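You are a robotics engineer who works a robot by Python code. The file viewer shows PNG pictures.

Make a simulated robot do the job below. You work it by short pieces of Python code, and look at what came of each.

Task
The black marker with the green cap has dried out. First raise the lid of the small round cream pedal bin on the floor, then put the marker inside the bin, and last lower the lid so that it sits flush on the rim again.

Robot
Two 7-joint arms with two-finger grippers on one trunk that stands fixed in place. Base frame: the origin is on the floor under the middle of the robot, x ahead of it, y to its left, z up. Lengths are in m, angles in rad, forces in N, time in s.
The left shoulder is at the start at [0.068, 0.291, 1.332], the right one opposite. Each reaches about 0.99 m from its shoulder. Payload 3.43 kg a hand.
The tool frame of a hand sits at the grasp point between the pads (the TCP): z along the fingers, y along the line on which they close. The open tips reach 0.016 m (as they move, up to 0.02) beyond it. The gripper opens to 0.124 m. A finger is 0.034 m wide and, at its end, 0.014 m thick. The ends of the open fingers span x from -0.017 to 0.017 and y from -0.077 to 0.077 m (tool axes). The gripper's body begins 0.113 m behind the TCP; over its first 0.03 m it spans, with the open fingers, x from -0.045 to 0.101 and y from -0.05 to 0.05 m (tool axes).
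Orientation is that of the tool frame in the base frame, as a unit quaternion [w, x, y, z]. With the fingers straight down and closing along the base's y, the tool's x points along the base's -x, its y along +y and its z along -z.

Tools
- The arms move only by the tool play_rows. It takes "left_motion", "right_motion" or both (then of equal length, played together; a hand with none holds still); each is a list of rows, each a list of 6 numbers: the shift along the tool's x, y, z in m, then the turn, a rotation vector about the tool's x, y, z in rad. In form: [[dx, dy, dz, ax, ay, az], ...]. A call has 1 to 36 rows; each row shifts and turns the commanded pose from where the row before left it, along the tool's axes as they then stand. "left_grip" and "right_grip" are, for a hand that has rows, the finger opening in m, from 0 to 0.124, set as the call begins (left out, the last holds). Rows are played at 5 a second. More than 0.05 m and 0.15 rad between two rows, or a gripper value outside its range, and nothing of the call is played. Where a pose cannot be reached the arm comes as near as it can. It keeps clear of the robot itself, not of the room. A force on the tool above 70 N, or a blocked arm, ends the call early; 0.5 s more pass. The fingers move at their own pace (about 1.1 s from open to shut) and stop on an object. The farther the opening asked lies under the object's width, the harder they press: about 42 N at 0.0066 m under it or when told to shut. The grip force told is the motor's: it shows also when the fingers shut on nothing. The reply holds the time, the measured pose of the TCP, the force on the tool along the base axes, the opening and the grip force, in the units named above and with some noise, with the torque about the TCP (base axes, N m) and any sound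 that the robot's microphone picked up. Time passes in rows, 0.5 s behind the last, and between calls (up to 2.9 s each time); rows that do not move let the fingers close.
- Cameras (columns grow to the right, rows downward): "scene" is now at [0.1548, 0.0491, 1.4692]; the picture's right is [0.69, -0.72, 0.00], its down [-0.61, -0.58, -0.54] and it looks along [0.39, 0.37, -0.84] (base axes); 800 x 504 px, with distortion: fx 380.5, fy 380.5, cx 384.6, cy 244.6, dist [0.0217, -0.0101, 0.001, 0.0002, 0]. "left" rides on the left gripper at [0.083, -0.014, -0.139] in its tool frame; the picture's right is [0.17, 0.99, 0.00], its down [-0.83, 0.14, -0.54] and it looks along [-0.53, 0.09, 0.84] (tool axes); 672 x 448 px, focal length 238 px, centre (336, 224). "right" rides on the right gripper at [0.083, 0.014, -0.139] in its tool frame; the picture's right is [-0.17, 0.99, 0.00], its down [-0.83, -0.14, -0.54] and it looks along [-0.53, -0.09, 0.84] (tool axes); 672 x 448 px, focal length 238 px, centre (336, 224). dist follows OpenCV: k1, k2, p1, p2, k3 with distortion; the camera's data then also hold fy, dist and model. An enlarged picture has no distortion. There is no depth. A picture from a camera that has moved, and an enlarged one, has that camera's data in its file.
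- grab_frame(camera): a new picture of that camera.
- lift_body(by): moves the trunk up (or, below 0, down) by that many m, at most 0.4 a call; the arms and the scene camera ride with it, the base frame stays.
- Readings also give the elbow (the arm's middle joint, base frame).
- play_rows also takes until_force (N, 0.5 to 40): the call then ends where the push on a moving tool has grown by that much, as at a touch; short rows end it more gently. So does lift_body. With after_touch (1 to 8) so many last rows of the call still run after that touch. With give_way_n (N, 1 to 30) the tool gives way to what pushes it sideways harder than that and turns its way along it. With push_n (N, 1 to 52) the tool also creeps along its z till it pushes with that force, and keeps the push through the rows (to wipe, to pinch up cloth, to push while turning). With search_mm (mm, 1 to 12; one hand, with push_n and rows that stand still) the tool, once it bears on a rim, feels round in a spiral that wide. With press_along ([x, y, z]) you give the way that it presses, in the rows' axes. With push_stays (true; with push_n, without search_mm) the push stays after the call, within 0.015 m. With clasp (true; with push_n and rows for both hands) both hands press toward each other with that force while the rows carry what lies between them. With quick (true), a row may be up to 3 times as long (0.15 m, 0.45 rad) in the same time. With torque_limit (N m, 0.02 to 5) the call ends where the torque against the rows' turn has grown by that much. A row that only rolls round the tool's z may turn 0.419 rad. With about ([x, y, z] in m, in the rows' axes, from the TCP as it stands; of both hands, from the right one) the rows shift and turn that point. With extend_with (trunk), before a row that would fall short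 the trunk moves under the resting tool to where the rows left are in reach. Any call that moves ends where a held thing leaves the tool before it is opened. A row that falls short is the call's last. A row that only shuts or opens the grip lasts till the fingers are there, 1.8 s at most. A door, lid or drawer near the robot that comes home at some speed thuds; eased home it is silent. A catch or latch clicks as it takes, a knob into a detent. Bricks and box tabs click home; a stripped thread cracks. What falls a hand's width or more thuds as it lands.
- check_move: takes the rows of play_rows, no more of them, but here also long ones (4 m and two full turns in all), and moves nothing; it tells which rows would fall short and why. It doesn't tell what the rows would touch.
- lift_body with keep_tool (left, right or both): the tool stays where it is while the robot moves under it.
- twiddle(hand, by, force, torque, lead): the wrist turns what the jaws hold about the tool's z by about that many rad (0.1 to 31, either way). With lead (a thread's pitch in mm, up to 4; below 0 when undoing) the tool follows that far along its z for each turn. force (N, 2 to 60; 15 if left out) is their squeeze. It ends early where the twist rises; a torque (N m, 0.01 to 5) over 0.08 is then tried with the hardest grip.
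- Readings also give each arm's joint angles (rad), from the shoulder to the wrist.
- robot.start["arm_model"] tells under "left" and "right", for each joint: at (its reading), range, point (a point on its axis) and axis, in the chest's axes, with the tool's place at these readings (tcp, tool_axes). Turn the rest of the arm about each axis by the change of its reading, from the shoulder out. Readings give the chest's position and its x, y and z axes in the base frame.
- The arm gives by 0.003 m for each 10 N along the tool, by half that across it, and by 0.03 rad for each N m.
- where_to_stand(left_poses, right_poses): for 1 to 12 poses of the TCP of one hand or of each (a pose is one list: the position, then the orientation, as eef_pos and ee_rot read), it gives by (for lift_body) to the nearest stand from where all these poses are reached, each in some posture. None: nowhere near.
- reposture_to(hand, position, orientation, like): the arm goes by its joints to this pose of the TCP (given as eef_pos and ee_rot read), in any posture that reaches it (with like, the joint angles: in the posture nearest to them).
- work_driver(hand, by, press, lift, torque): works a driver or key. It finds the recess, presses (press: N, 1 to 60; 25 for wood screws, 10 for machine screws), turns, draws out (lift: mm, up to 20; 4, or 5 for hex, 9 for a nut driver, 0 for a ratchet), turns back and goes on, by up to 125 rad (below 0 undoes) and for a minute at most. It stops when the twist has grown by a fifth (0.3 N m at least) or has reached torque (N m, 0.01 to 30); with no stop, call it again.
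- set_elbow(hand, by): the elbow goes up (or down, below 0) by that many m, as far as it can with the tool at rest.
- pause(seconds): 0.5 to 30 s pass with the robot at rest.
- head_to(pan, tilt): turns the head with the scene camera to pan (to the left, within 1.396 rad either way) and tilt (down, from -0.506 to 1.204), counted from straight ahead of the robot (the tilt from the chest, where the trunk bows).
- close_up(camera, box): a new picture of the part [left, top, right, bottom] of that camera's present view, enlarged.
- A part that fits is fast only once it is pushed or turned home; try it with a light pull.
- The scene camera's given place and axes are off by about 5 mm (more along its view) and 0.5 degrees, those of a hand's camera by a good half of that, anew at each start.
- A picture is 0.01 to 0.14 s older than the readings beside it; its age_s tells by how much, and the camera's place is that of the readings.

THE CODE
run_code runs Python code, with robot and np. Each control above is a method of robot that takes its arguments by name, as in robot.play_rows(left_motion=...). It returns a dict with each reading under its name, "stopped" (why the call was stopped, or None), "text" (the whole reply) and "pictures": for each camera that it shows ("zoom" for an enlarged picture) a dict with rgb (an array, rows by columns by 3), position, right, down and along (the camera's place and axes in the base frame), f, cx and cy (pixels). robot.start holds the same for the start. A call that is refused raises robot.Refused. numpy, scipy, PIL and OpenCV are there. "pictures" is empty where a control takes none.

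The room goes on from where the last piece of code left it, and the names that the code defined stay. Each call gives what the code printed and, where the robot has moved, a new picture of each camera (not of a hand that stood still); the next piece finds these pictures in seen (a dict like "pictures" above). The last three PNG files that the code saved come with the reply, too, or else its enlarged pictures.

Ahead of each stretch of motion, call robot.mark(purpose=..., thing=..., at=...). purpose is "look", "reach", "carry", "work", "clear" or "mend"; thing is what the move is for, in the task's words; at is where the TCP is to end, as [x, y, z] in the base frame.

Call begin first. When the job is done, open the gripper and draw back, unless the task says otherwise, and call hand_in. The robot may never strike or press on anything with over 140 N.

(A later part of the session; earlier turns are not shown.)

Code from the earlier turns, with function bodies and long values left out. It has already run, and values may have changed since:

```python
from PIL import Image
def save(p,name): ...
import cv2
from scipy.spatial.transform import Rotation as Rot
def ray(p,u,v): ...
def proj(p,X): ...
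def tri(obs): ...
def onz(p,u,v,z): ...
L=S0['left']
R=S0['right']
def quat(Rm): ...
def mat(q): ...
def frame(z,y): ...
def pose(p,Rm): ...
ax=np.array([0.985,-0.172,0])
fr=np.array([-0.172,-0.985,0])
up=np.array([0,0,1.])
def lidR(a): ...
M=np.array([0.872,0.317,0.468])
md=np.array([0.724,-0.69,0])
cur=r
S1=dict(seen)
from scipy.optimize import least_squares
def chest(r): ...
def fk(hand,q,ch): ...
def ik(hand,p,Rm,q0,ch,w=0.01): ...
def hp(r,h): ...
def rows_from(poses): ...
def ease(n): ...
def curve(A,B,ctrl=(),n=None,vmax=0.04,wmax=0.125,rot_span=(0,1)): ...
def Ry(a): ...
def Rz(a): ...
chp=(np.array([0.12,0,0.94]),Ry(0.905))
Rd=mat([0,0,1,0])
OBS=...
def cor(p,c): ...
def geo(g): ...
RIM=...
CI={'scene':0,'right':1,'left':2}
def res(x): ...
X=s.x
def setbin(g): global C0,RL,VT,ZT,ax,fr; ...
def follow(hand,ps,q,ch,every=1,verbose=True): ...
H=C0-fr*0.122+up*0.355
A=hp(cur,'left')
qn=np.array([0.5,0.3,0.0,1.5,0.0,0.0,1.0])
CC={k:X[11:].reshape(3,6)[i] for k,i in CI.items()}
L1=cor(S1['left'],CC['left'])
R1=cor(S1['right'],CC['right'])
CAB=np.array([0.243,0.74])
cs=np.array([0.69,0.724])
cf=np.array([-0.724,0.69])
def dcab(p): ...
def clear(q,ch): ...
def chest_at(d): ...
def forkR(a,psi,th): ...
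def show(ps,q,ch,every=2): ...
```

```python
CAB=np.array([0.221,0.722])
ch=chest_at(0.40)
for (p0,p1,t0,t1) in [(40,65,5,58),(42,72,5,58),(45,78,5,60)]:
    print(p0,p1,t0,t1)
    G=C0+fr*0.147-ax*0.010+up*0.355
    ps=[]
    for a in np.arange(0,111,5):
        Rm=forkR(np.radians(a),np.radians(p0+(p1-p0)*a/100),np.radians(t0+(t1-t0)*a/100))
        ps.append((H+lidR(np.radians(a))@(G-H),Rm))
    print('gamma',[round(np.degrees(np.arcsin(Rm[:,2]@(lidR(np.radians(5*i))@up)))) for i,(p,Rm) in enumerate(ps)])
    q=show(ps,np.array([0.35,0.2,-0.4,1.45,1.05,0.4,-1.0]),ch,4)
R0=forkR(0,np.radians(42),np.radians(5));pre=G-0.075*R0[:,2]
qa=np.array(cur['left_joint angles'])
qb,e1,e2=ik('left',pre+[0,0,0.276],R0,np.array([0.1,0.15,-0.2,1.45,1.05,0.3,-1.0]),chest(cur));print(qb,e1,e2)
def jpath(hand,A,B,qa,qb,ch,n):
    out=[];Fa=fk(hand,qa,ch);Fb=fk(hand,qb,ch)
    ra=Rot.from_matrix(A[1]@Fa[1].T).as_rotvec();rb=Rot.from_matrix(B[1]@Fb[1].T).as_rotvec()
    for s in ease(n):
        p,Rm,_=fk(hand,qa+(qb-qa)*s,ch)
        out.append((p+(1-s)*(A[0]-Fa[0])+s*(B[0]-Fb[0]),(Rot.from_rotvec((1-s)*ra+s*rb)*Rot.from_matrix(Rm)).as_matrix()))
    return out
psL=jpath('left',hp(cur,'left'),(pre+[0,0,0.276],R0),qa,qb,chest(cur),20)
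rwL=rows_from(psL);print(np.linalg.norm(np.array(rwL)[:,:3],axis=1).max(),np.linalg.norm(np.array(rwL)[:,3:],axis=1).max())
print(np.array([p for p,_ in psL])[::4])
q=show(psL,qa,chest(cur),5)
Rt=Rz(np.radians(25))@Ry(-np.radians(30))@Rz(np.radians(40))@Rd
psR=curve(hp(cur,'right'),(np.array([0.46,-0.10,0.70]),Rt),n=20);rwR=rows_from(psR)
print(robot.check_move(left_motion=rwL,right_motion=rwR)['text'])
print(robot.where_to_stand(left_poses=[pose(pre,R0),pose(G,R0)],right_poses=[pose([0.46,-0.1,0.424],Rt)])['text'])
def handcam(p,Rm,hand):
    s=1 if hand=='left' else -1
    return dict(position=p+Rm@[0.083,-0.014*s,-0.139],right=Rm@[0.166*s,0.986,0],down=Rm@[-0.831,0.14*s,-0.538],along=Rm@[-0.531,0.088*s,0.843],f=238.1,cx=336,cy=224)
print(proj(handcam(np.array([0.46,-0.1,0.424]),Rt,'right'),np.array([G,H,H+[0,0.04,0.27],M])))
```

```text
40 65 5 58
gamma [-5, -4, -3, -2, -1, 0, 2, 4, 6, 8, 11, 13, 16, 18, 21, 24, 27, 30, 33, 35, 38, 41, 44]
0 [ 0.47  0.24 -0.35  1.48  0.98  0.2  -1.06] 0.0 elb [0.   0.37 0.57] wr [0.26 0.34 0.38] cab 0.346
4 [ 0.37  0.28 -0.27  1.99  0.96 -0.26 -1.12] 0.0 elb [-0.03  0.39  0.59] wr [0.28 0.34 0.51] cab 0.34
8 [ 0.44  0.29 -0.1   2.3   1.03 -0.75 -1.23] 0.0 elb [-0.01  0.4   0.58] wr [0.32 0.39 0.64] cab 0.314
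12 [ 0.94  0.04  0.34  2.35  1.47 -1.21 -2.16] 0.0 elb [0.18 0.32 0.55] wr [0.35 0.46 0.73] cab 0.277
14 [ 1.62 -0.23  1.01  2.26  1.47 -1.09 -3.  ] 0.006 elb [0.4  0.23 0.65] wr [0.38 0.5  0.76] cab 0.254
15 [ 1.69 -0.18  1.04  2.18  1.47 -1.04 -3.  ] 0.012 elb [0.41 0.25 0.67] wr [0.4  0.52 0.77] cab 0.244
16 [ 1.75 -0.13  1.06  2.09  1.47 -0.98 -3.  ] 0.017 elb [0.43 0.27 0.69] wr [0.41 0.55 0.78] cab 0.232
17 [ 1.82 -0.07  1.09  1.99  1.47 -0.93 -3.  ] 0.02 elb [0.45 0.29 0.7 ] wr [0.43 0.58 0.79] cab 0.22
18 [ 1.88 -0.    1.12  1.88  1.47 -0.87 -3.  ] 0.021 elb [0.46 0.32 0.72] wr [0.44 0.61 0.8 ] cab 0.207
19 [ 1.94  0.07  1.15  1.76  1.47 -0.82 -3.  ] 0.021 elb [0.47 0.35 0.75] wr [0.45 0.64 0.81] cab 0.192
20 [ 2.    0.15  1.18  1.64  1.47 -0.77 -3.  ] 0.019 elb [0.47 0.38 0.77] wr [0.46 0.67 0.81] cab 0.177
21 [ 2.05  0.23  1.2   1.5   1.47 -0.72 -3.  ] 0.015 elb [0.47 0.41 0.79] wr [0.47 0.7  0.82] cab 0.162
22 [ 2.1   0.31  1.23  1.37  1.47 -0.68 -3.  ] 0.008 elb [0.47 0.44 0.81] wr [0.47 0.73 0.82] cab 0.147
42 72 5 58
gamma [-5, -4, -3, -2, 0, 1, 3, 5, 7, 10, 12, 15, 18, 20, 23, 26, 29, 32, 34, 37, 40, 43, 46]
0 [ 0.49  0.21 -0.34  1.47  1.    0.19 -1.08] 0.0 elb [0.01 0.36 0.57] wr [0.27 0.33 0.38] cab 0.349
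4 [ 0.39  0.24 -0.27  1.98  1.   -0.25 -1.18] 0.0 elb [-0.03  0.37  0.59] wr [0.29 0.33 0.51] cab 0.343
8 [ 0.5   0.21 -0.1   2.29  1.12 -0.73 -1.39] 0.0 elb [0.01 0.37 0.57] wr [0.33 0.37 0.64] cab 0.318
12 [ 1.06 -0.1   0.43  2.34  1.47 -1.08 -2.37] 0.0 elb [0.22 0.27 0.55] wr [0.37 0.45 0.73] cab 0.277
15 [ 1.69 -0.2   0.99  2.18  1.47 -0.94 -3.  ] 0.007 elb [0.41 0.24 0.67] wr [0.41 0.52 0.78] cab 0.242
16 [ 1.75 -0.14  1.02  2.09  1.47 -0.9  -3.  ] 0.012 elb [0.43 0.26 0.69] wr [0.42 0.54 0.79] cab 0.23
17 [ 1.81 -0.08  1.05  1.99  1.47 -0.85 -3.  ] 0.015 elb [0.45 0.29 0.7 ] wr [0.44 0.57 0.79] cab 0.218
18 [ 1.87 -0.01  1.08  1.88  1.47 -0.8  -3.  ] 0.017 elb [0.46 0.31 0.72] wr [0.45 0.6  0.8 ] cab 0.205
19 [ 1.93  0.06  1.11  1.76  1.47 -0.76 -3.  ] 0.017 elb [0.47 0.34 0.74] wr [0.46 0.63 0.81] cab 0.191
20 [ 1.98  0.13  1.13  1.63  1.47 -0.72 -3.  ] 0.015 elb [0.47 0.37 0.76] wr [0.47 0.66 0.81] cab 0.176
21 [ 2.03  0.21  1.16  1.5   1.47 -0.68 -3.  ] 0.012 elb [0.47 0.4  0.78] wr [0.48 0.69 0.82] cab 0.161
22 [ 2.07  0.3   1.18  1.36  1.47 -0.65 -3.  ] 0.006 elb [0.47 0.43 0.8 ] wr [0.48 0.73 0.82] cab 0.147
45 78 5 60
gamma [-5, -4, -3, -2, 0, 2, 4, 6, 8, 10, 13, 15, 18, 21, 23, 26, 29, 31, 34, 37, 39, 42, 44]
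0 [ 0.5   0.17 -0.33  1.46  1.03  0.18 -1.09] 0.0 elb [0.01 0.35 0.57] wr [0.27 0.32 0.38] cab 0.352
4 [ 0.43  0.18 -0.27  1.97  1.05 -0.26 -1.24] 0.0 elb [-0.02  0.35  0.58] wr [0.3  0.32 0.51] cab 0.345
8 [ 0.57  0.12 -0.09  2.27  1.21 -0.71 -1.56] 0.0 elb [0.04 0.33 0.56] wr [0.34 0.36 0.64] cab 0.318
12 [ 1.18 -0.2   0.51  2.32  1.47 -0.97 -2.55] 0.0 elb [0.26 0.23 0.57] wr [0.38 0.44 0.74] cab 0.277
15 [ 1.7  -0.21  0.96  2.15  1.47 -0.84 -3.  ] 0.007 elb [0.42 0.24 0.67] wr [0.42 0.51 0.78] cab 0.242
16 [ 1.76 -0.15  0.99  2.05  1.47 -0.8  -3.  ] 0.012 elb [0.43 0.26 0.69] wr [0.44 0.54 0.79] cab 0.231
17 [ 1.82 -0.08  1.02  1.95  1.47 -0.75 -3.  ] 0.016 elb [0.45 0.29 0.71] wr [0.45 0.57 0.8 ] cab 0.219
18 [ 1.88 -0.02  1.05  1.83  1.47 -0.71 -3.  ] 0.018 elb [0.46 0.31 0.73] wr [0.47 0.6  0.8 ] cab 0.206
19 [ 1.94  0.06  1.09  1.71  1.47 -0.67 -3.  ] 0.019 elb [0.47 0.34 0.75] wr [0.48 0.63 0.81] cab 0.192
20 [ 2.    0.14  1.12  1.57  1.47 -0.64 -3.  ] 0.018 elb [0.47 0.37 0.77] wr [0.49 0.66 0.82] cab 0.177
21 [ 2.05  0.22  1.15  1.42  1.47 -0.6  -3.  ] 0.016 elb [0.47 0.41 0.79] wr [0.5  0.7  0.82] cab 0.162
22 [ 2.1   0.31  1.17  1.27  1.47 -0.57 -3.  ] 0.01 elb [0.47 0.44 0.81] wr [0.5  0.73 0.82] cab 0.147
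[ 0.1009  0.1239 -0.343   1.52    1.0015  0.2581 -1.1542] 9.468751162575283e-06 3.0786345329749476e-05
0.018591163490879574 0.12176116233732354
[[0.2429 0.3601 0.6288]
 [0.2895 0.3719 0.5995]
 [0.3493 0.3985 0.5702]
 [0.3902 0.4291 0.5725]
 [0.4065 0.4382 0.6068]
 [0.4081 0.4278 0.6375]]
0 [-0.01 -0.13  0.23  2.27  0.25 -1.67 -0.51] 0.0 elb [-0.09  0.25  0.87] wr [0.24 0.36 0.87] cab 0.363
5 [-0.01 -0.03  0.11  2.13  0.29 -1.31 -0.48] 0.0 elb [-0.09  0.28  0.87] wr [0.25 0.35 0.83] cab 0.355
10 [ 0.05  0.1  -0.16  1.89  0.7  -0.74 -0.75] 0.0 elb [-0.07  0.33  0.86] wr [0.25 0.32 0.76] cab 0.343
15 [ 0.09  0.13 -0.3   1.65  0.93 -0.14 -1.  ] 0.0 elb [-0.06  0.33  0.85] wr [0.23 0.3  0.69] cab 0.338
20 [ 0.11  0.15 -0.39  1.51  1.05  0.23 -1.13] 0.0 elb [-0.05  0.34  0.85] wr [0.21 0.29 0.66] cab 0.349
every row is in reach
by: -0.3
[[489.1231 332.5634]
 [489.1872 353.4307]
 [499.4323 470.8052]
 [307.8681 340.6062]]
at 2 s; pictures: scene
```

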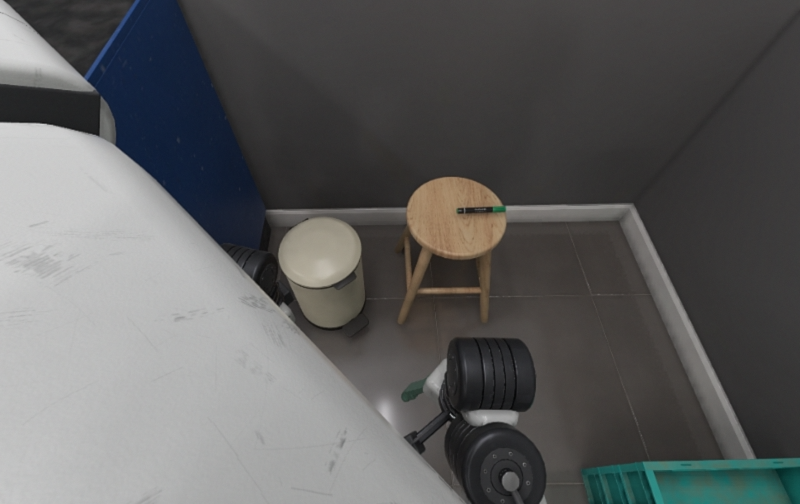

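```python
for (p0,p1,t0,t1) in [(42,62,3,38),(42,68,3,38),(42,68,3,32),(42,75,3,32)]:
    print(p0,p1,t0,t1)
    ps=[]
    for a in np.arange(0,111,5):
        Rm=forkR(np.radians(a),np.radians(p0+(p1-p0)*a/100),np.radians(t0+(t1-t0)*a/100))
        ps.append((H+lidR(np.radians(a))@(G-H)+0.022*Rm[:,1],Rm))
    print('gamma',[round(np.degrees(np.arcsin(Rm[:,2]@(lidR(np.radians(5*i))@up)))) for i,(p,Rm) in enumerate(ps)])
    q=show(ps,np.array([0.35,0.2,-0.4,1.45,1.05,0.4,-1.0]),ch,4)
mask=np.zeros((448,672),np.uint8)
for poly in ([(232,207),(262,215),(252,330),(272,400),(175,405)],[(425,177),(455,177),(490,300),(530,378),(432,388)],[(135,448),(160,410),(525,380),(590,448)]):
    cv2.fillPoly(mask,[np.array(poly,np.int32)],1)
mask[0,:]=mask[-1,:]=1;mask[:,0]=mask[:,-1]=1
DT=cv2.distanceTransform(1-mask,cv2.DIST_L2,3)
keys=np.array([G,H,H+[0,0.04,0.28],C0+up*.355+ax*.126,C0+up*.355-ax*.126,H+lidR(0.8)@(G-H)])
A=hp(cur,'right');out=[]
for yaw in range(20,91,10):
  for tl in range(20,56,5):
    for roll in range(-60,71,10):
      Rt=Rz(np.radians(yaw))@Ry(-np.radians(tl))@Rz(np.radians(roll))@Rd
      p=np.array([0.36,-0.13,0.87])+0.24*Rt[:,2]
      uv=proj(handcam(p-[0,0,0.276],Rt,'right'),keys)
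      if (uv<0).any() or (uv[:,0]>671).any() or (uv[:,1]>447).any(): continue
      m=min(DT[int(v),int(u)] for u,v in uv)
      if m>12: out.append((Rot.from_matrix(A[1].T@Rt).magnitude(),yaw,tl,roll,m,p,Rt))
out.sort(key=lambda o:o[0])
for o in out[:5]:
    print(o[:6]);ps=curve(A,(o[5],o[6]),n=20)
    q=follow('right',ps,np.array(cur['right_joint angles']),chest(cur),verbose=False);print(q,ik('right',o[5]-[0,0,0.276],o[6],q,ch))
```

```text
42 62 3 38
gamma [-3, -1, 0, 2, 5, 7, 9, 12, 14, 17, 20, 23, 26, 29, 32, 35, 39, 42, 46, 49, 52, 56, 59]
0 [ 0.47  0.22 -0.35  1.53  1.02  0.19 -1.1 ] 0.0 elb [0.   0.37 0.57] wr [0.27 0.33 0.39] cab 0.349
4 [ 0.37  0.28 -0.28  1.98  1.   -0.16 -1.13] 0.0 elb [-0.03  0.39  0.59] wr [0.28 0.34 0.51] cab 0.336
8 [ 0.39  0.33 -0.13  2.27  1.02 -0.55 -1.12] 0.0 elb [-0.02  0.41  0.6 ] wr [0.3  0.39 0.62] cab 0.305
12 [ 0.48  0.46  0.09  2.35  1.02 -0.99 -1.01] 0.0 elb [0.02 0.46 0.6 ] wr [0.33 0.46 0.7 ] cab 0.263
16 [ 0.76  0.23  0.71  2.24  0.02 -1.28 -0.54] 0.0 elb [0.1  0.4  0.56] wr [0.36 0.54 0.76] cab 0.211
20 [ 1.07  0.27  0.92  1.97 -0.1  -1.38 -0.6 ] 0.0 elb [0.21 0.42 0.57] wr [0.39 0.64 0.78] cab 0.154
22 [ 1.13  0.35  0.93  1.81 -0.06 -1.38 -0.56] 0.0 elb [0.23 0.45 0.59] wr [0.41 0.69 0.78] cab 0.126
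42 68 3 38
gamma [-3, -1, 1, 3, 5, 7, 10, 12, 15, 18, 21, 24, 28, 31, 34, 38, 41, 45, 49, 52, 56, 59, 63]
0 [ 0.47  0.22 -0.35  1.53  1.02  0.19 -1.1 ] 0.0 elb [0.   0.37 0.57] wr [0.27 0.33 0.39] cab 0.349
4 [ 0.38  0.26 -0.28  1.98  1.02 -0.16 -1.15] 0.0 elb [-0.03  0.38  0.59] wr [0.28 0.34 0.51] cab 0.337
8 [ 0.42  0.28 -0.13  2.26  1.06 -0.54 -1.21] 0.0 elb [-0.01  0.39  0.59] wr [0.31 0.38 0.62] cab 0.308
12 [ 0.59  0.34  0.09  2.35  1.16 -0.96 -1.31] 0.0 elb [0.05 0.42 0.57] wr [0.34 0.45 0.7 ] cab 0.265
16 [ 0.79  0.43  0.32  2.21  1.16 -1.29 -1.34] 0.0 elb [0.12 0.46 0.58] wr [0.37 0.53 0.76] cab 0.211
20 [ 1.07  0.38  0.59  1.93  0.93 -1.37 -1.37] 0.0 elb [0.22 0.45 0.59] wr [0.41 0.63 0.78] cab 0.155
22 [ 1.2   0.39  0.68  1.75  0.86 -1.35 -1.36] 0.0 elb [0.26 0.46 0.6 ] wr [0.43 0.68 0.78] cab 0.128
42 68 3 32
gamma [-3, -1, 1, 3, 6, 9, 11, 14, 17, 21, 24, 27, 31, 34, 38, 41, 45, 49, 53, 56, 60, 64, 67]
0 [ 0.47  0.22 -0.35  1.53  1.02  0.19 -1.1 ] 0.0 elb [0.   0.37 0.57] wr [0.27 0.33 0.39] cab 0.349
4 [ 0.38  0.26 -0.28  1.96  1.02 -0.12 -1.14] 0.0 elb [-0.03  0.38  0.59] wr [0.28 0.34 0.51] cab 0.337
8 [ 0.41  0.28 -0.14  2.24  1.06 -0.47 -1.18] 0.0 elb [-0.02  0.39  0.59] wr [0.31 0.38 0.61] cab 0.307
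12 [ 0.55  0.35  0.06  2.33  1.12 -0.86 -1.2 ] 0.0 elb [0.04 0.42 0.58] wr [0.34 0.44 0.69] cab 0.264
16 [ 0.66  0.46  0.3   2.23  0.96 -1.18 -0.98] 0.0 elb [0.08 0.47 0.59] wr [0.37 0.52 0.74] cab 0.211
20 [ 0.94  0.34  0.64  1.99  0.54 -1.25 -0.84] 0.0 elb [0.17 0.44 0.57] wr [0.4  0.62 0.76] cab 0.154
22 [ 1.06  0.35  0.73  1.83  0.5  -1.23 -0.8 ] 0.0 elb [0.21 0.44 0.58] wr [0.42 0.66 0.76] cab 0.126
42 75 3 32
gamma [-3, -1, 1, 4, 6, 9, 12, 15, 19, 22, 25, 29, 33, 37, 40, 44, 48, 52, 56, 60, 64, 68, 72]
0 [ 0.47  0.22 -0.35  1.53  1.02  0.19 -1.1 ] 0.0 elb [0.   0.37 0.57] wr [0.27 0.33 0.39] cab 0.349
4 [ 0.39  0.24 -0.28  1.96  1.04 -0.12 -1.16] 0.0 elb [-0.02  0.37  0.59] wr [0.29 0.33 0.51] cab 0.338
8 [ 0.45  0.23 -0.15  2.23  1.1  -0.46 -1.27] 0.0 elb [-0.    0.38  0.58] wr [0.31 0.37 0.61] cab 0.31
12 [ 0.64  0.25  0.06  2.32  1.23 -0.81 -1.44] 0.0 elb [0.07 0.39 0.56] wr [0.35 0.43 0.69] cab 0.265
16 [ 0.89  0.32  0.27  2.19  1.36 -1.08 -1.63] 0.0 elb [0.16 0.42 0.57] wr [0.39 0.51 0.74] cab 0.212
20 [ 1.05  0.41  0.44  1.92  1.21 -1.2  -1.51] 0.0 elb [0.21 0.46 0.59] wr [0.43 0.6  0.76] cab 0.156
22 [ 1.15  0.4   0.54  1.75  1.05 -1.18 -1.4 ] 0.0 elb [0.24 0.46 0.6 ] wr [0.44 0.65 0.76] cab 0.129
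(0.8402503675374402, 70, 45, -60, np.float32(16.0173), array([0.418 , 0.0295, 0.7003]))
[ 0.4538 -0.4014 -0.3589  1.9687  1.4661 -1.7727 -1.3661] (array([ 0.6733, -0.4014, -0.4109,  2.0618,  1.4661, -1.7355, -1.3747]), np.float64(0.022630562393090126), np.float64(0.07111070410013749))
(0.8454610509333055, 60, 35, -30, np.float32(13.7843), array([ 0.4288, -0.0108,  0.6734]))
[ 0.3289 -0.4014  0.0777  1.9472 -1.0775 -1.3296  0.3425] (array([ 0.5367, -0.3885,  0.0247,  2.0414, -1.0305, -1.3075,  0.307 ]), np.float64(1.345662081119988e-05), np.float64(5.704266205085577e-05))
(0.9059390705387933, 60, 45, -40, np.float32(20.504402), array([0.4449, 0.017 , 0.7003]))
[ 0.3486 -0.394   0.0935  1.9363 -1.1848 -1.152   0.6171] (array([ 0.5586, -0.4014,  0.0627,  2.0301, -1.1688, -1.138 ,  0.584 ]), np.float64(4.3272258644823095e-06), np.float64(6.476807852478091e-06))
(0.9145149375430602, 40, 30, 0, np.float32(13.37), array([ 0.4519, -0.0529,  0.6622]))
[ 0.3682  0.0054 -0.3758  1.9935 -0.3653 -1.2862  0.0308] (array([ 0.6366,  0.1024, -0.4976,  2.0787, -0.2107, -1.2744,  0.0148]), np.float64(3.5978386402513014e-05), np.float64(0.00021960632787765378))
(0.9217484002649156, 50, 40, -20, np.float32(20.055), array([ 0.4592, -0.0118,  0.6861]))
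[ 0.2833 -0.3197 -0.0652  1.9789 -0.6829 -1.1921  0.0747] (array([ 0.4928, -0.3132, -0.1125,  2.0665, -0.6201, -1.1743,  0.0142]), np.float64(1.26494317657394e-05), np.float64(6.567010736435349e-05))
at 2 s; pictures: none, as the robot has not moved
```

```python
good=[]
for o in [o for o in out if o[1]<=40][:14]:
    ps=curve(A,(o[5],o[6]),n=20)
    q=follow('right',ps,np.array(cur['right_joint angles']),chest(cur),verbose=False);q2,e1,e2=ik('right',o[5]-[0,0,0.276],o[6],q,ch)
    print(np.round(o[:5],2),o[5],np.round(q,2),np.round(q2,2),np.round(fk('right',q2,ch)[2][3],2));good.append(o)
```

```text
[ 0.91 40.   30.    0.   13.37] [ 0.4519 -0.0529  0.6622] [ 0.37  0.01 -0.38  1.99 -0.37 -1.29  0.03] [ 0.64  0.1  -0.5   2.08 -0.21 -1.27  0.01] [ 0.06 -0.32  0.55]
[ 0.97 40.   35.    0.   21.01] [ 0.4655 -0.0415  0.6734] [ 0.41  0.08 -0.43  1.99 -0.41 -1.18  0.18] [ 0.66  0.14 -0.53  2.08 -0.22 -1.18  0.08] [ 0.07 -0.33  0.55]
[ 1.03 40.   40.    0.   21.01] [ 0.4782 -0.0308  0.6861] [ 0.49  0.2  -0.56  1.99 -0.37 -1.08  0.32] [ 0.71  0.21 -0.6   2.08 -0.2  -1.09  0.16] [ 0.08 -0.35  0.55]
[ 1.1 40.  45.   0.  19.1] [ 0.49   -0.0209  0.7003] [ 0.58  0.32 -0.72  2.   -0.26 -0.98  0.42] [ 0.78  0.3  -0.71  2.08 -0.11 -1.    0.24] [ 0.11 -0.39  0.55]
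[ 1.17 40.   50.    0.   14.32] [ 0.5008 -0.0118  0.7157] [ 0.69  0.42 -0.89  2.   -0.11 -0.89  0.49] [ 0.87  0.39 -0.86  2.08  0.01 -0.91  0.3 ] [ 0.14 -0.41  0.56]
[ 1.21 30.   45.   20.   14.32] [ 0.507  -0.0451  0.7003] [ 1.01  0.56 -1.32  2.    0.11 -1.04  0.49] [ 1.22  0.55 -1.33  2.08  0.38 -1.07  0.21] [ 0.25 -0.47  0.6 ]
[ 1.34 40.   55.   10.   17.19] [ 0.5106 -0.0036  0.7323] [ 0.97  0.55 -1.28  2.    0.15 -0.82  0.48] [ 1.13  0.53 -1.21  2.08  0.25 -0.84  0.27] [ 0.22 -0.46  0.59]
[ 2.06 40.   45.   70.   13.37] [ 0.49   -0.0209  0.7003] [ 1.37  0.58 -1.71  2.   -0.   -0.94 -0.05] [ 1.55  0.6  -1.67  2.08  0.16 -1.   -0.28] [ 0.33 -0.48  0.66]
[ 2.09 40.   50.   70.   29.6 ] [ 0.5008 -0.0118  0.7157] [ 1.68  0.48 -2.15  2.    0.31 -0.92  0.08] [ 1.87  0.51 -2.11  2.07  0.49 -0.98 -0.18] [ 0.41 -0.46  0.72]
[ 2.12 40.   55.   70.   25.78] [ 0.5106 -0.0036  0.7323] [ 1.93  0.25 -2.57  1.98  0.66 -0.97  0.24] [ 2.15  0.28 -2.54  2.05  0.88 -1.02 -0.06] [ 0.48 -0.38  0.78]
at 2 s; pictures: none, as the robot has not moved
```

```python
o=good[3]; rwR=rows_from(curve(A,(o[5],o[6]),n=20))
R0=forkR(0,np.radians(42),np.radians(3));pre=G-0.075*R0[:,2]+0.008*up
qb,e1,e2=ik('left',pre+[0,0,0.276],R0,qb,chest(cur))
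psL=jpath('left',hp(cur,'left'),(pre+[0,0,0.276],R0),qa,qb,chest(cur),20)
pa,pb=psL[0][0],psL[-1][0]
psL=[(pa+(pb-pa)*s,Rm) for s,(p,Rm) in zip(ease(20),psL)]
show(psL,qa,chest(cur),5)
rwL=rows_from(psL)
t=robot.check_move(left_motion=rwL,right_motion=rwR)['text'];print(t)
if t.startswith('every row'):
    robot.mark(purpose='reach',thing='lid of the cream pedal bin',at=[float(v) for v in pre])
    cur=robot.play_rows(left_motion=rwL,right_motion=rwR,left_grip=0.05);print(cur['text'])
    if cur['stopped'] is None and np.linalg.norm(np.array(cur['left_eef_pos'])-pb)<0.01 and abs(cur['left_joint angles'][2])<1.0:
        cur=robot.lift_body(by=-0.276);print(cur['text'])
```

```text
0 [-0.01 -0.13  0.23  2.27  0.25 -1.67 -0.51] 0.0 elb [-0.09  0.25  0.87] wr [0.24 0.36 0.87] cab 0.363
5 [-0.13  0.06  0.04  2.29  0.3  -1.36 -0.37] 0.0 elb [-0.13  0.32  0.89] wr [0.22 0.34 0.87] cab 0.353
10 [-0.05  0.23 -0.4   2.15  1.1  -0.79 -0.92] 0.0 elb [-0.1   0.37  0.88] wr [0.2  0.29 0.82] cab 0.344
15 [ 0.06  0.22 -0.52  1.79  1.18 -0.18 -1.03] 0.0 elb [-0.07  0.36  0.86] wr [0.2  0.27 0.73] cab 0.344
20 [ 0.17  0.24 -0.56  1.46  1.23  0.18 -1.04] 0.0 elb [-0.03  0.37  0.85] wr [0.2  0.29 0.66] cab 0.349
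every row is in reach
clock: 7.0
left_eef_pos: [0.4064, 0.4277, 0.6427]
left_ee_rot: [0.324, 0.341, 0.638, 0.609]
left_ft_force: [-0.1, 0.7, 0.3]
left_wrist_torque: [0.0, 0.03, 0.01]
left_width: 0.0494
left_grip_force: 0.1
left_joint angles: [0.162, 0.222, -0.525, 1.459, 1.204, 0.201, -1.051]
left_elbow: [-0.0328, 0.3577, 0.8481]
right_eef_pos: [0.4873, -0.0225, 0.6993]
right_ee_rot: [0.359, -0.315, 0.868, 0.132]
right_ft_force: [-0.3, 0.0, 0.0]
right_wrist_torque: [0.01, -0.04, 0.02]
right_width: 0.1239
right_grip_force: 0.1
right_joint angles: [0.489, 0.227, -0.595, 1.998, -0.283, -0.986, 0.284]
right_elbow: [0.0877, -0.3593, 0.8282]
left joints allow a turn about the tool's z of: [1.92, -3.316]
right joints allow a turn about the tool's z of: [1.222, -4.887]
trunk travel left (down, up): [-0.361, 0.23]
chest position: [0.0751, 0.0011, 1.2186]
chest axes: [[0.8402, 0.0, -0.5423], [0.0, 1.0, 0.0], [0.5423, 0.0, 0.8402]]
head pan, tilt: [0.761, 1.005]
clock: 10.9
left_eef_pos: [0.407, 0.4276, 0.3673]
left_ee_rot: [0.323, 0.34, 0.64, 0.609]
left_ft_force: [0.7, -0.4, 0.2]
left_wrist_torque: [0.0, -0.03, -0.02]
left_width: 0.0494
left_grip_force: 0.0
left_joint angles: [0.164, 0.098, -0.3, 1.606, 1.0, 0.393, -1.136]
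left_elbow: [-0.041, 0.3201, 0.5936]
right_eef_pos: [0.4885, -0.0219, 0.4234]
right_ee_rot: [0.358, -0.315, 0.869, 0.132]
right_ft_force: [-0.5, -0.1, -1.0]
right_wrist_torque: [-0.01, 0.01, 0.01]
right_width: 0.1239
right_grip_force: 0.1
right_joint angles: [0.499, 0.188, -0.613, 2.157, -0.045, -1.016, -0.021]
right_elbow: [0.0724, -0.3472, 0.5494]
trunk travel left (down, up): [-0.085, 0.506]
chest position: [0.1495, 0.0002, 0.9339]
chest axes: [[0.6916, 0.0, -0.7223], [0.0, 1.0, 0.0], [0.7223, 0.0, 0.6916]]
head pan, tilt: [0.761, 1.005]
at 11 s; pictures: scene, right, left
```

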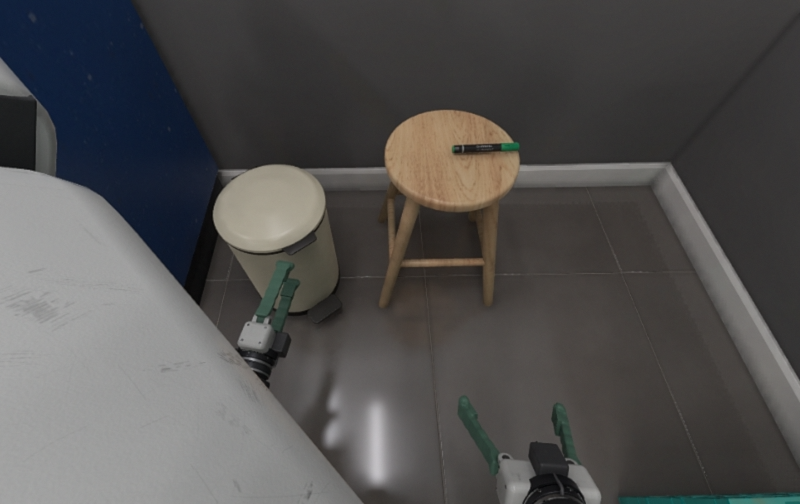

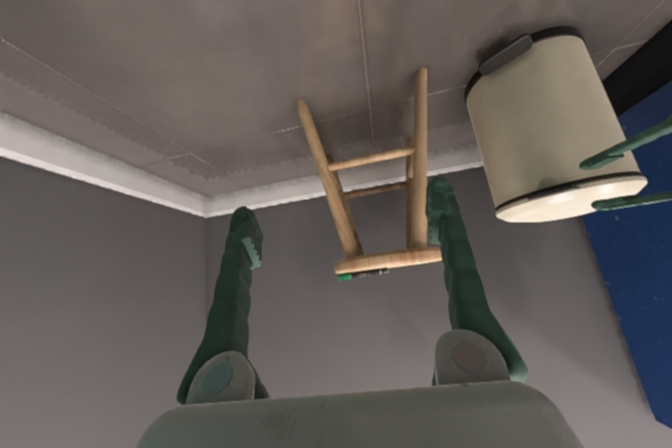

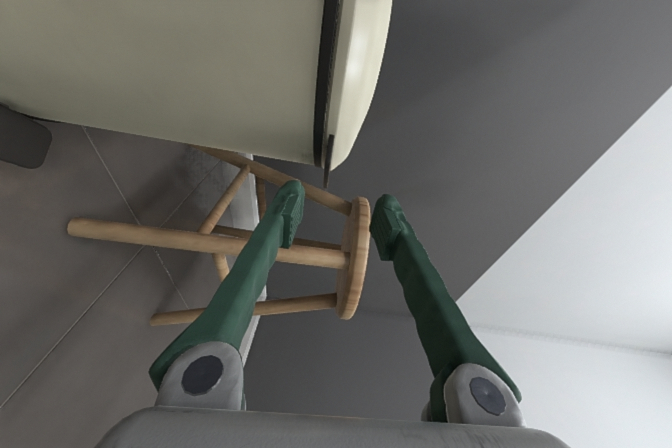

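```python
S2=dict(seen)
m_s2=robot.close_up(camera='scene',box=[420,110,553,194])['pictures']['zoom']
t_s2=robot.close_up(camera='scene',box=[175,158,380,288])['pictures']['zoom']
t_r2=robot.close_up(camera='right',box=[485,120,665,240])['pictures']['zoom']
t_l2=robot.close_up(camera='left',box=[240,120,450,260])['pictures']['zoom']
Gm=geo(X[:11])
for cam,p in (('scene',t_s2),('right',t_r2),('left',t_l2)):
    print(cam,{k:np.round(proj(cor(p,CC[cam]),v)[0]) for k,v in Gm.items()})
```

```text
scene {'rA': array([420., 351.]), 'rB': array([531., 285.]), 'tA': array([444., 382.]), 'tB': array([555., 315.]), 'hA': array([220.,  83.]), 'hB': array([321.,  32.])}
right {'rA': array([341., 264.]), 'rB': array([166., 308.]), 'tA': array([337., 256.]), 'tB': array([156., 302.]), 'hA': array([369., 321.]), 'hB': array([238., 349.])}
left {'rA': array([305.,  60.]), 'rB': array([291., 162.]), 'tA': array([290., 147.]), 'tB': array([280., 229.]), 'hA': array([ 420., -627.]), 'hB': array([ 384., -393.])}
at 11 s; pictures: 111_zoom.png, 112_zoom.png, 113_zoom.png
```

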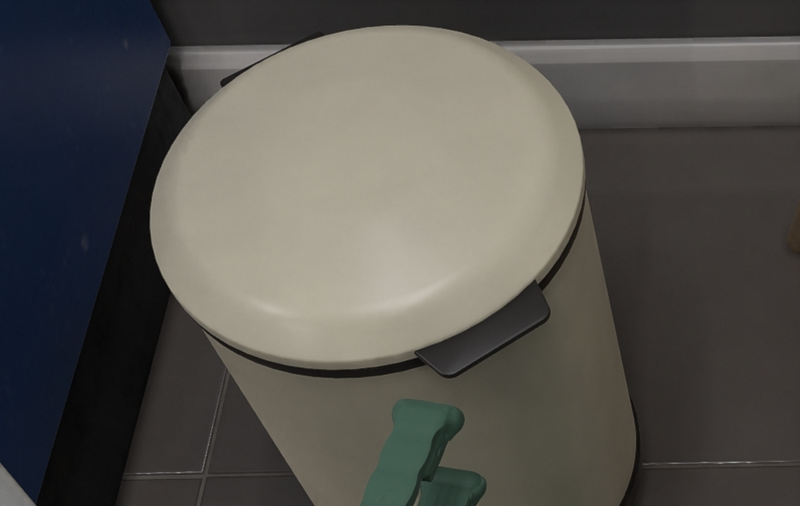

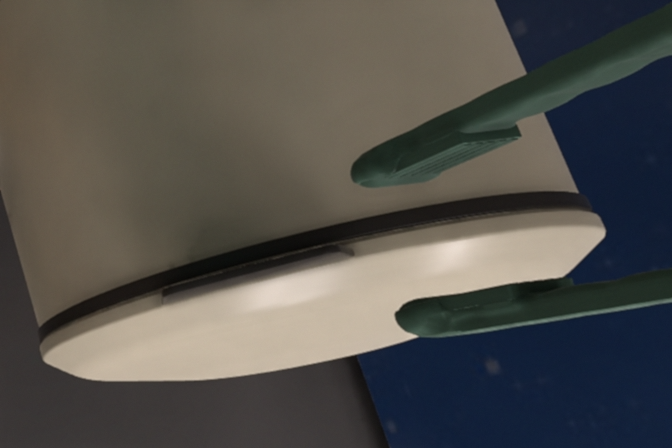

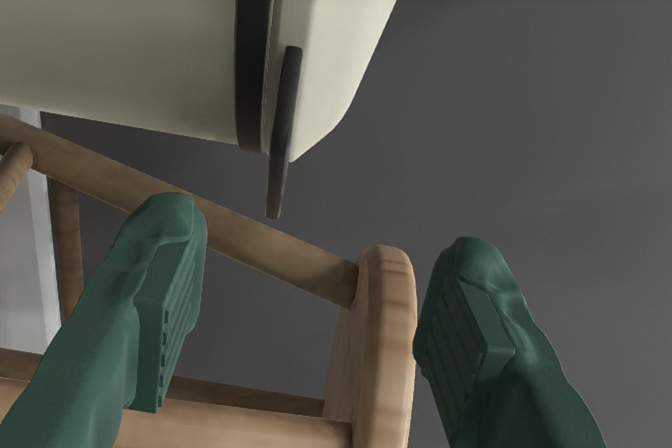

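```python
OBS+=[('scene',t_s2,'rA',414,352),('scene',t_s2,'rB',536,281),('scene',t_s2,'tA',446,378),('scene',t_s2,'tB',553,313),('scene',t_s2,'hA',219,80),('scene',t_s2,'hB',321,32),
('left',t_l2,'rA',303,47),('left',t_l2,'tB',280,222),('right',t_r2,'rA',354,255),('right',t_r2,'tB',159,295)]
RIM+=[('scene',t_s2,[(150,217),(170,290),(203,326),(280,359),(340,364),(585,170),(560,250),(170,141),(560,92)])]
s=least_squares(res,X,loss='soft_l1');X=s.x
print(X[:11]);print(X[11:].reshape(3,6));print(np.sqrt(np.mean(s.fun**2)),np.sqrt(np.diag(np.linalg.inv(s.jac.T@s.jac)))[:11])
CC={k:X[11:].reshape(3,6)[i] for k,i in CI.items()};Gm=geo(X[:11]);setbin(X[:11]);print(Gm)
for cam,p in (('scene',t_s2),('right',t_r2),('left',t_l2)):
    print(cam,{k:np.round(proj(cor(p,CC[cam]),v)[0]) for k,v in Gm.items()})
def finger_pts(p,Rm,w,sg):
    return np.array([p+Rm@[x,sg*w/2,z] for x,z in [(-.017,-.025),(-.017,.02),(.017,.02),(.017,-.025)]])
def overlay(cam,pic,polys,name):
    im=np.ascontiguousarray(np.array(pic['rgb']).astype(np.uint8));q=cor(pic,CC[cam])
    for P,c in polys: cv2.polylines(im,[np.round(proj(q,P)).astype(np.int32)],False,c,1,cv2.LINE_AA)
    Image.fromarray(im).save(name)
p,Rm=hp(cur,'left')
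th=np.linspace(-2.6,-0.2,40)
polys=[(finger_pts(p,Rm,0.0494,1),(255,0,0)),(finger_pts(p,Rm,0.0494,-1),(255,255,0)),(finger_pts(p,Rm,0.0494+.014,1),(255,0,255)),(np.array([Gm[k] for k in ('rA','tA','tB','rB')]),(0,255,255))]
overlay('scene',t_s2,polys,'o1.png');overlay('right',t_r2,polys,'o2.png');overlay('left',t_l2,polys,'o3.png')
```

```text
[ 0.5017  0.6124  0.3525  0.1258 -0.1417  0.035   0.146   0.3542  0.0344
  0.1246  0.3544]
[[ 0.0022  0.0028  0.0047  0.0066 -0.0014 -0.0055]
 [-0.      0.0005 -0.0031  0.0048 -0.0027 -0.0048]
 [-0.0031  0.0032  0.0067  0.0115  0.0031 -0.0009]]
1.134980358299838 [0.0018 0.0021 0.0018 0.0006 0.0049 0.0004 0.0011 0.0014 0.0005 0.0022
 0.0028]
{'rA': array([0.45  , 0.4977, 0.3542]), 'rB': array([0.5193, 0.4878, 0.3542]), 'tA': array([0.4465, 0.4728, 0.3542]), 'tB': array([0.5157, 0.4629, 0.3542]), 'hA': array([0.4852, 0.7406, 0.3544]), 'hB': array([0.5534, 0.7308, 0.3544])}
scene {'rA': array([420., 349.]), 'rB': array([531., 283.]), 'tA': array([444., 380.]), 'tB': array([555., 313.]), 'hA': array([220.,  81.]), 'hB': array([321.,  30.])}
right {'rA': array([343., 259.]), 'rB': array([168., 303.]), 'tA': array([339., 250.]), 'tB': array([158., 297.]), 'hA': array([371., 318.]), 'hB': array([239., 346.])}
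left {'rA': array([303.,  49.]), 'rB': array([289., 156.]), 'tA': array([288., 137.]), 'tB': array([278., 223.]), 'hA': array([ 421., -634.]), 'hB': array([ 384., -397.])}
at 11 s; pictures: o1.png, o2.png, o3.png
```

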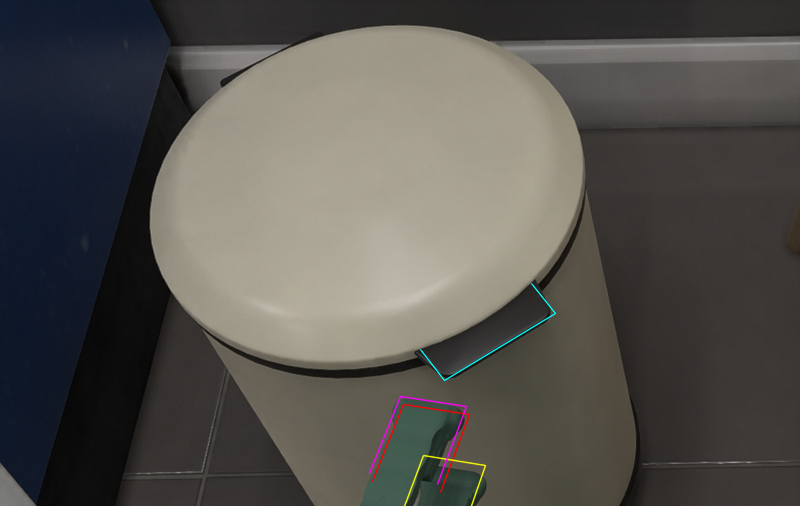

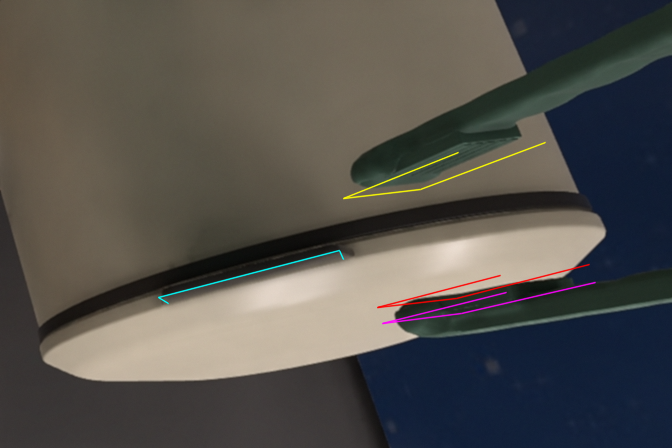

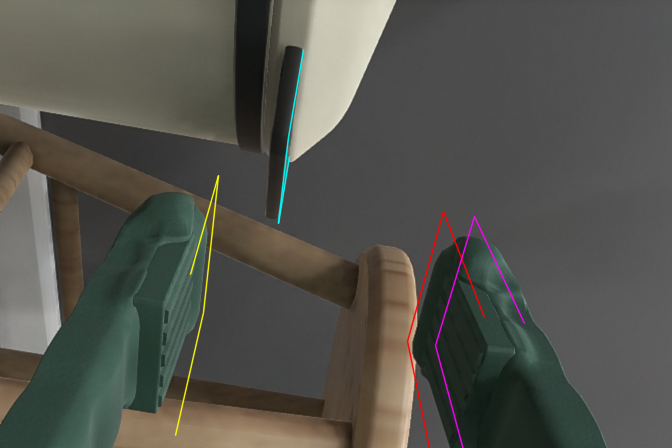

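```python
from scipy.interpolate import PchipInterpolator as PI
rad=np.radians
ch=chest(cur);H=C0-fr*0.122+up*0.348
W=0.0494;Kt=np.array([0.010,-(W/2+0.008),0.012])
fb=PI([0,16,30,60,100,125],[18,33,35,36,43,48])
fy=PI([0,20,60,100,125],[45,50,62,70,72])
fv=PI([0,7,24,55,85,100,125],[0.136,0.136,0.110,0.104,0.089,0.082,0.078])
def fork(a,dn=0,dv=0):
    y=rad(fy(a));Rm=lidR(rad(fb(a)))@frame(ax*np.cos(y)-fr*np.sin(y),up)
    K=C0-0.012*ax+fr*(fv(a)+dv)+up*(ZT-0.004-0.011+dn)
    return H+lidR(rad(a))@(K-H)-Rm@Kt,Rm
A=hp(cur,'left');B=fork(0,dn=-0.008)
psA=curve(A,B,ctrl=[B[0]-0.035*R0[:,2]],vmax=0.015);print(len(psA),B[0])
q=show(psA,np.array(cur['left_joint angles']),ch,20)
ps=[fork(a) for a in np.arange(0,111,5)]
q=show(ps,q,ch,2)
print(robot.check_move(left_motion=rows_from(psA+ps))['text'])
for p,Rm in psA:
    o=[]
    for sg in (-1,1):
        k=p+Rm@(Kt*[1,-sg,1]);o+=[np.linalg.norm((k-C0)[:2]),k[2]]
    print(np.round(o,3))
```

```text
8 [0.4686 0.475  0.3672]
0 [ 0.17  0.09 -0.3   1.6   1.    0.39 -1.14] 0.0 elb [-0.04  0.32  0.59] wr [0.2  0.29 0.38] cab 0.348
7 [ 0.23  0.17 -0.21  1.75  0.85  0.04 -1.  ] 0.0 elb [-0.02  0.35  0.58] wr [0.27 0.34 0.42] cab 0.345
0 [ 0.22  0.17 -0.21  1.78  0.85  0.02 -1.02] 0.0 elb [-0.02  0.35  0.59] wr [0.27 0.34 0.43] cab 0.345
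2 [ 0.15  0.23 -0.15  2.05  0.79 -0.3  -0.99] 0.0 elb [-0.04  0.37  0.6 ] wr [0.28 0.35 0.51] cab 0.337
4 [ 0.15  0.29 -0.07  2.18  0.77 -0.52 -0.96] 0.0 elb [-0.04  0.4   0.61] wr [0.3  0.39 0.56] cab 0.317
6 [ 0.18  0.3  -0.01  2.28  0.8  -0.69 -1.03] 0.0 elb [-0.03  0.41  0.6 ] wr [0.31 0.4  0.6 ] cab 0.306
8 [ 0.25  0.3   0.05  2.34  0.86 -0.85 -1.15] 0.0 elb [-0.    0.41  0.59] wr [0.33 0.42 0.64] cab 0.296
10 [ 0.34  0.3   0.13  2.37  0.93 -0.99 -1.3 ] 0.0 elb [0.03 0.41 0.58] wr [0.34 0.44 0.67] cab 0.284
12 [ 0.42  0.34  0.2   2.36  0.99 -1.12 -1.39] 0.0 elb [0.06 0.42 0.57] wr [0.36 0.47 0.7 ] cab 0.266
14 [ 0.46  0.38  0.32  2.31  0.83 -1.24 -1.28] 0.0 elb [0.07 0.44 0.58] wr [0.37 0.5  0.72] cab 0.245
16 [ 0.63  0.22  0.58  2.24  0.49 -1.3  -1.29] 0.0 elb [0.13 0.39 0.55] wr [0.39 0.54 0.73] cab 0.223
18 [ 0.79  0.18  0.73  2.14  0.36 -1.34 -1.36] 0.0 elb [0.18 0.38 0.54] wr [0.4  0.58 0.74] cab 0.201
20 [ 0.9   0.19  0.83  2.02  0.28 -1.35 -1.41] 0.0 elb [0.22 0.39 0.55] wr [0.41 0.62 0.74] cab 0.18
22 [ 0.99  0.22  0.9   1.9   0.23 -1.34 -1.45] 0.0 elb [0.25 0.4  0.56] wr [0.42 0.66 0.74] cab 0.16
every row is in reach
[0.194 0.334 0.191 0.399]
[0.188 0.334 0.183 0.399]
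[0.178 0.334 0.171 0.399]
[0.167 0.333 0.157 0.398]
[0.156 0.333 0.143 0.397]
[0.147 0.332 0.131 0.396]
[0.14  0.332 0.122 0.394]
[0.137 0.331 0.116 0.393]
at 11 s; pictures: scene
```

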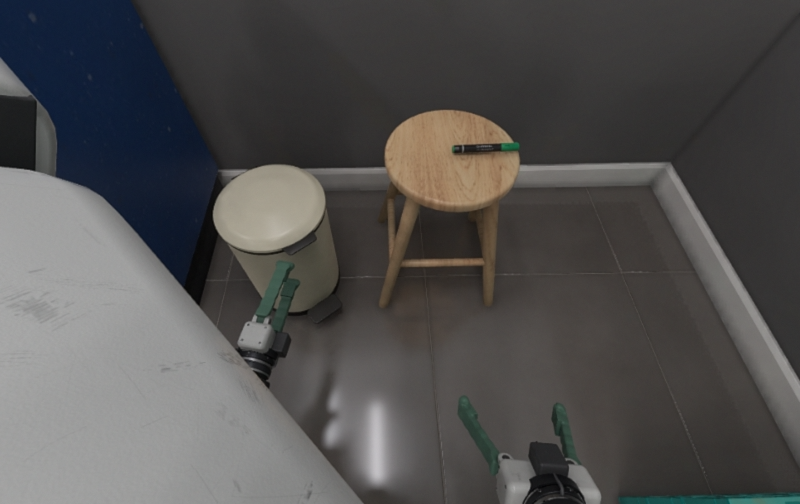

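```python
CMD=hp(cur,'left')
def brief(r):
    for k in ('stopped','clock','left_eef_pos','left_ee_rot','left_ft_force','left_wrist_torque','left_width','left_grip_force','left_joint angles','left_elbow','chest position'): print(k,r.get(k))
    known=('clock','left_','right_','trunk','chest','head','right joints')
    print([l for l in r['text'].split('\n') if not l.startswith(known)])
def go(ps,purpose,thing,**kw):
    global cur,CMD
    robot.mark(purpose=purpose,thing=thing,at=[float(v) for v in ps[-1][0]])
    cur=robot.play_rows(left_motion=rows_from(ps),**kw);brief(cur)
    p,Rm=hp(cur,'left');print('err',p-ps[-1][0],Rot.from_matrix(Rm@ps[-1][1].T).as_rotvec())
    CMD=ps[-1] if cur['stopped'] is None else (p,Rm)
go(psA,'reach','lid of the cream pedal bin',until_force=5)
a=robot.close_up(camera='scene',box=[235,205,368,289]);b=robot.close_up(camera='right',box=[485,130,650,240]);c=robot.close_up(camera='left',box=[240,140,450,280])
```

```text
stopped None
clock 14.5
left_eef_pos [0.4689, 0.4749, 0.3672]
left_ee_rot [0.348, 0.278, 0.729, 0.519]
left_ft_force [0.2, 0.2, 0.2]
left_wrist_torque [0.02, -0.02, -0.04]
left_width 0.0494
left_grip_force 0.1
left_joint angles [0.225, 0.171, -0.204, 1.745, 0.841, 0.04, -1.0]
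left_elbow [-0.0176, 0.3496, 0.584]
chest position [0.1495, 0.0002, 0.9339]
["left joints allow a turn about the tool's z of: [2.094, -2.269]"]
err [ 0.0003 -0.0001  0.    ] [-0.0004 -0.0003 -0.0027]
at 14 s; pictures: scene, left, 117_zoom.png, 118_zoom.png, 119_zoom.png
```

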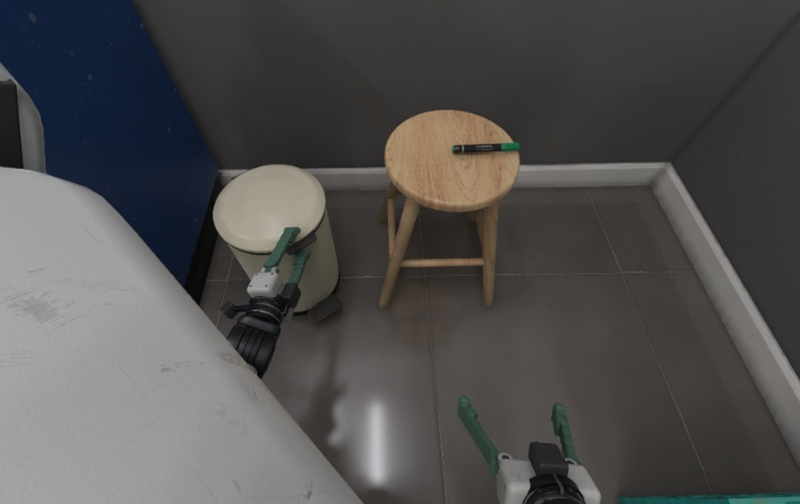

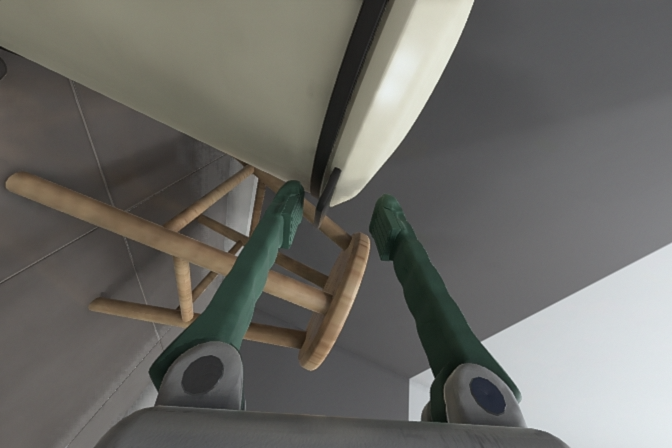

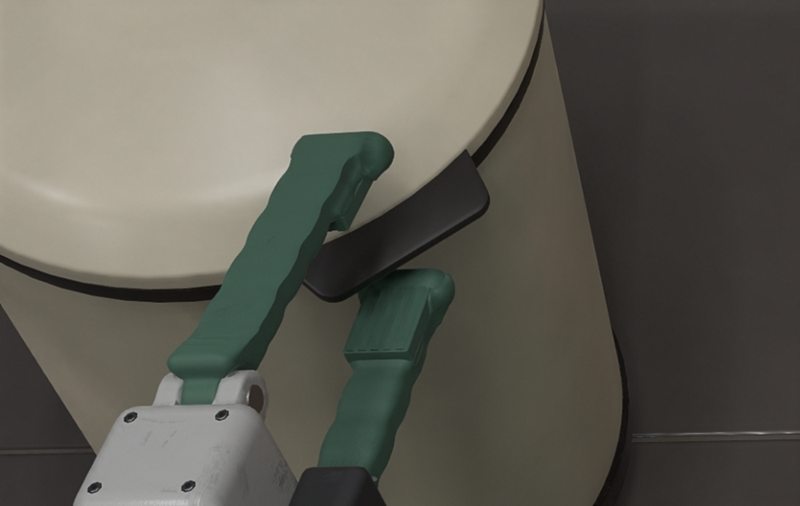

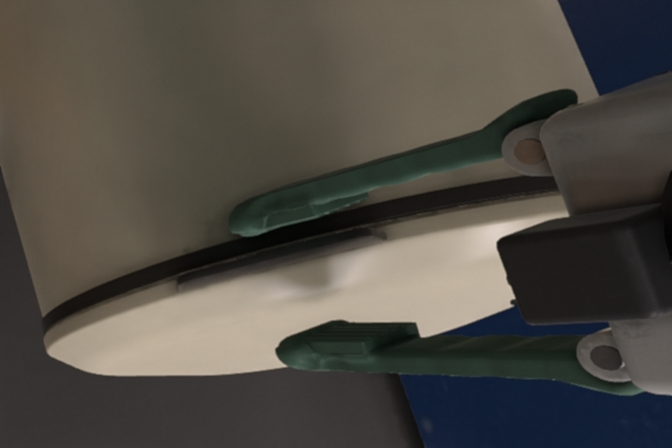

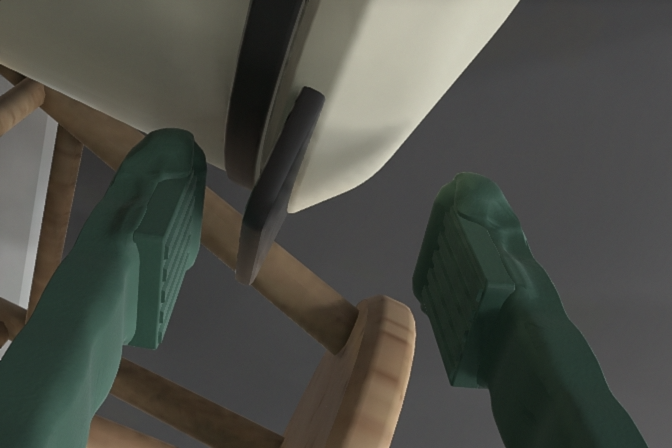

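```python
ps=[CMD]+[fork(a) for a in np.arange(0,31,2)]
go(ps,'work','lid of the cream pedal bin',until_force=9)
t_s3=robot.close_up(camera='scene',box=[170,110,390,270])['pictures']['zoom'];t_r3=robot.close_up(camera='right',box=[470,160,672,295])['pictures']['zoom'];t_l3=robot.close_up(camera='left',box=[200,100,470,280])['pictures']['zoom']
```

```text
stopped None
clock 20.6
left_eef_pos [0.4793, 0.5384, 0.4898]
left_ee_rot [0.314, 0.209, 0.827, 0.416]
left_ft_force [0.7, 0.4, -2.3]
left_wrist_torque [0.04, 0.01, 0.02]
left_width 0.0494
left_grip_force 0.7
left_joint angles [0.173, 0.298, 0.002, 2.272, 0.775, -0.681, -1.016]
left_elbow [-0.0305, 0.4052, 0.6042]
chest position [0.1496, 0.0003, 0.9339]
["left joints allow a turn about the tool's z of: [2.094, -4.014]"]
err [-0.0006 -0.0006 -0.0015] [ 0.0012 -0.0011 -0.0077]
at 21 s; pictures: scene, left, 122_zoom.png, 123_zoom.png, 124_zoom.png
```

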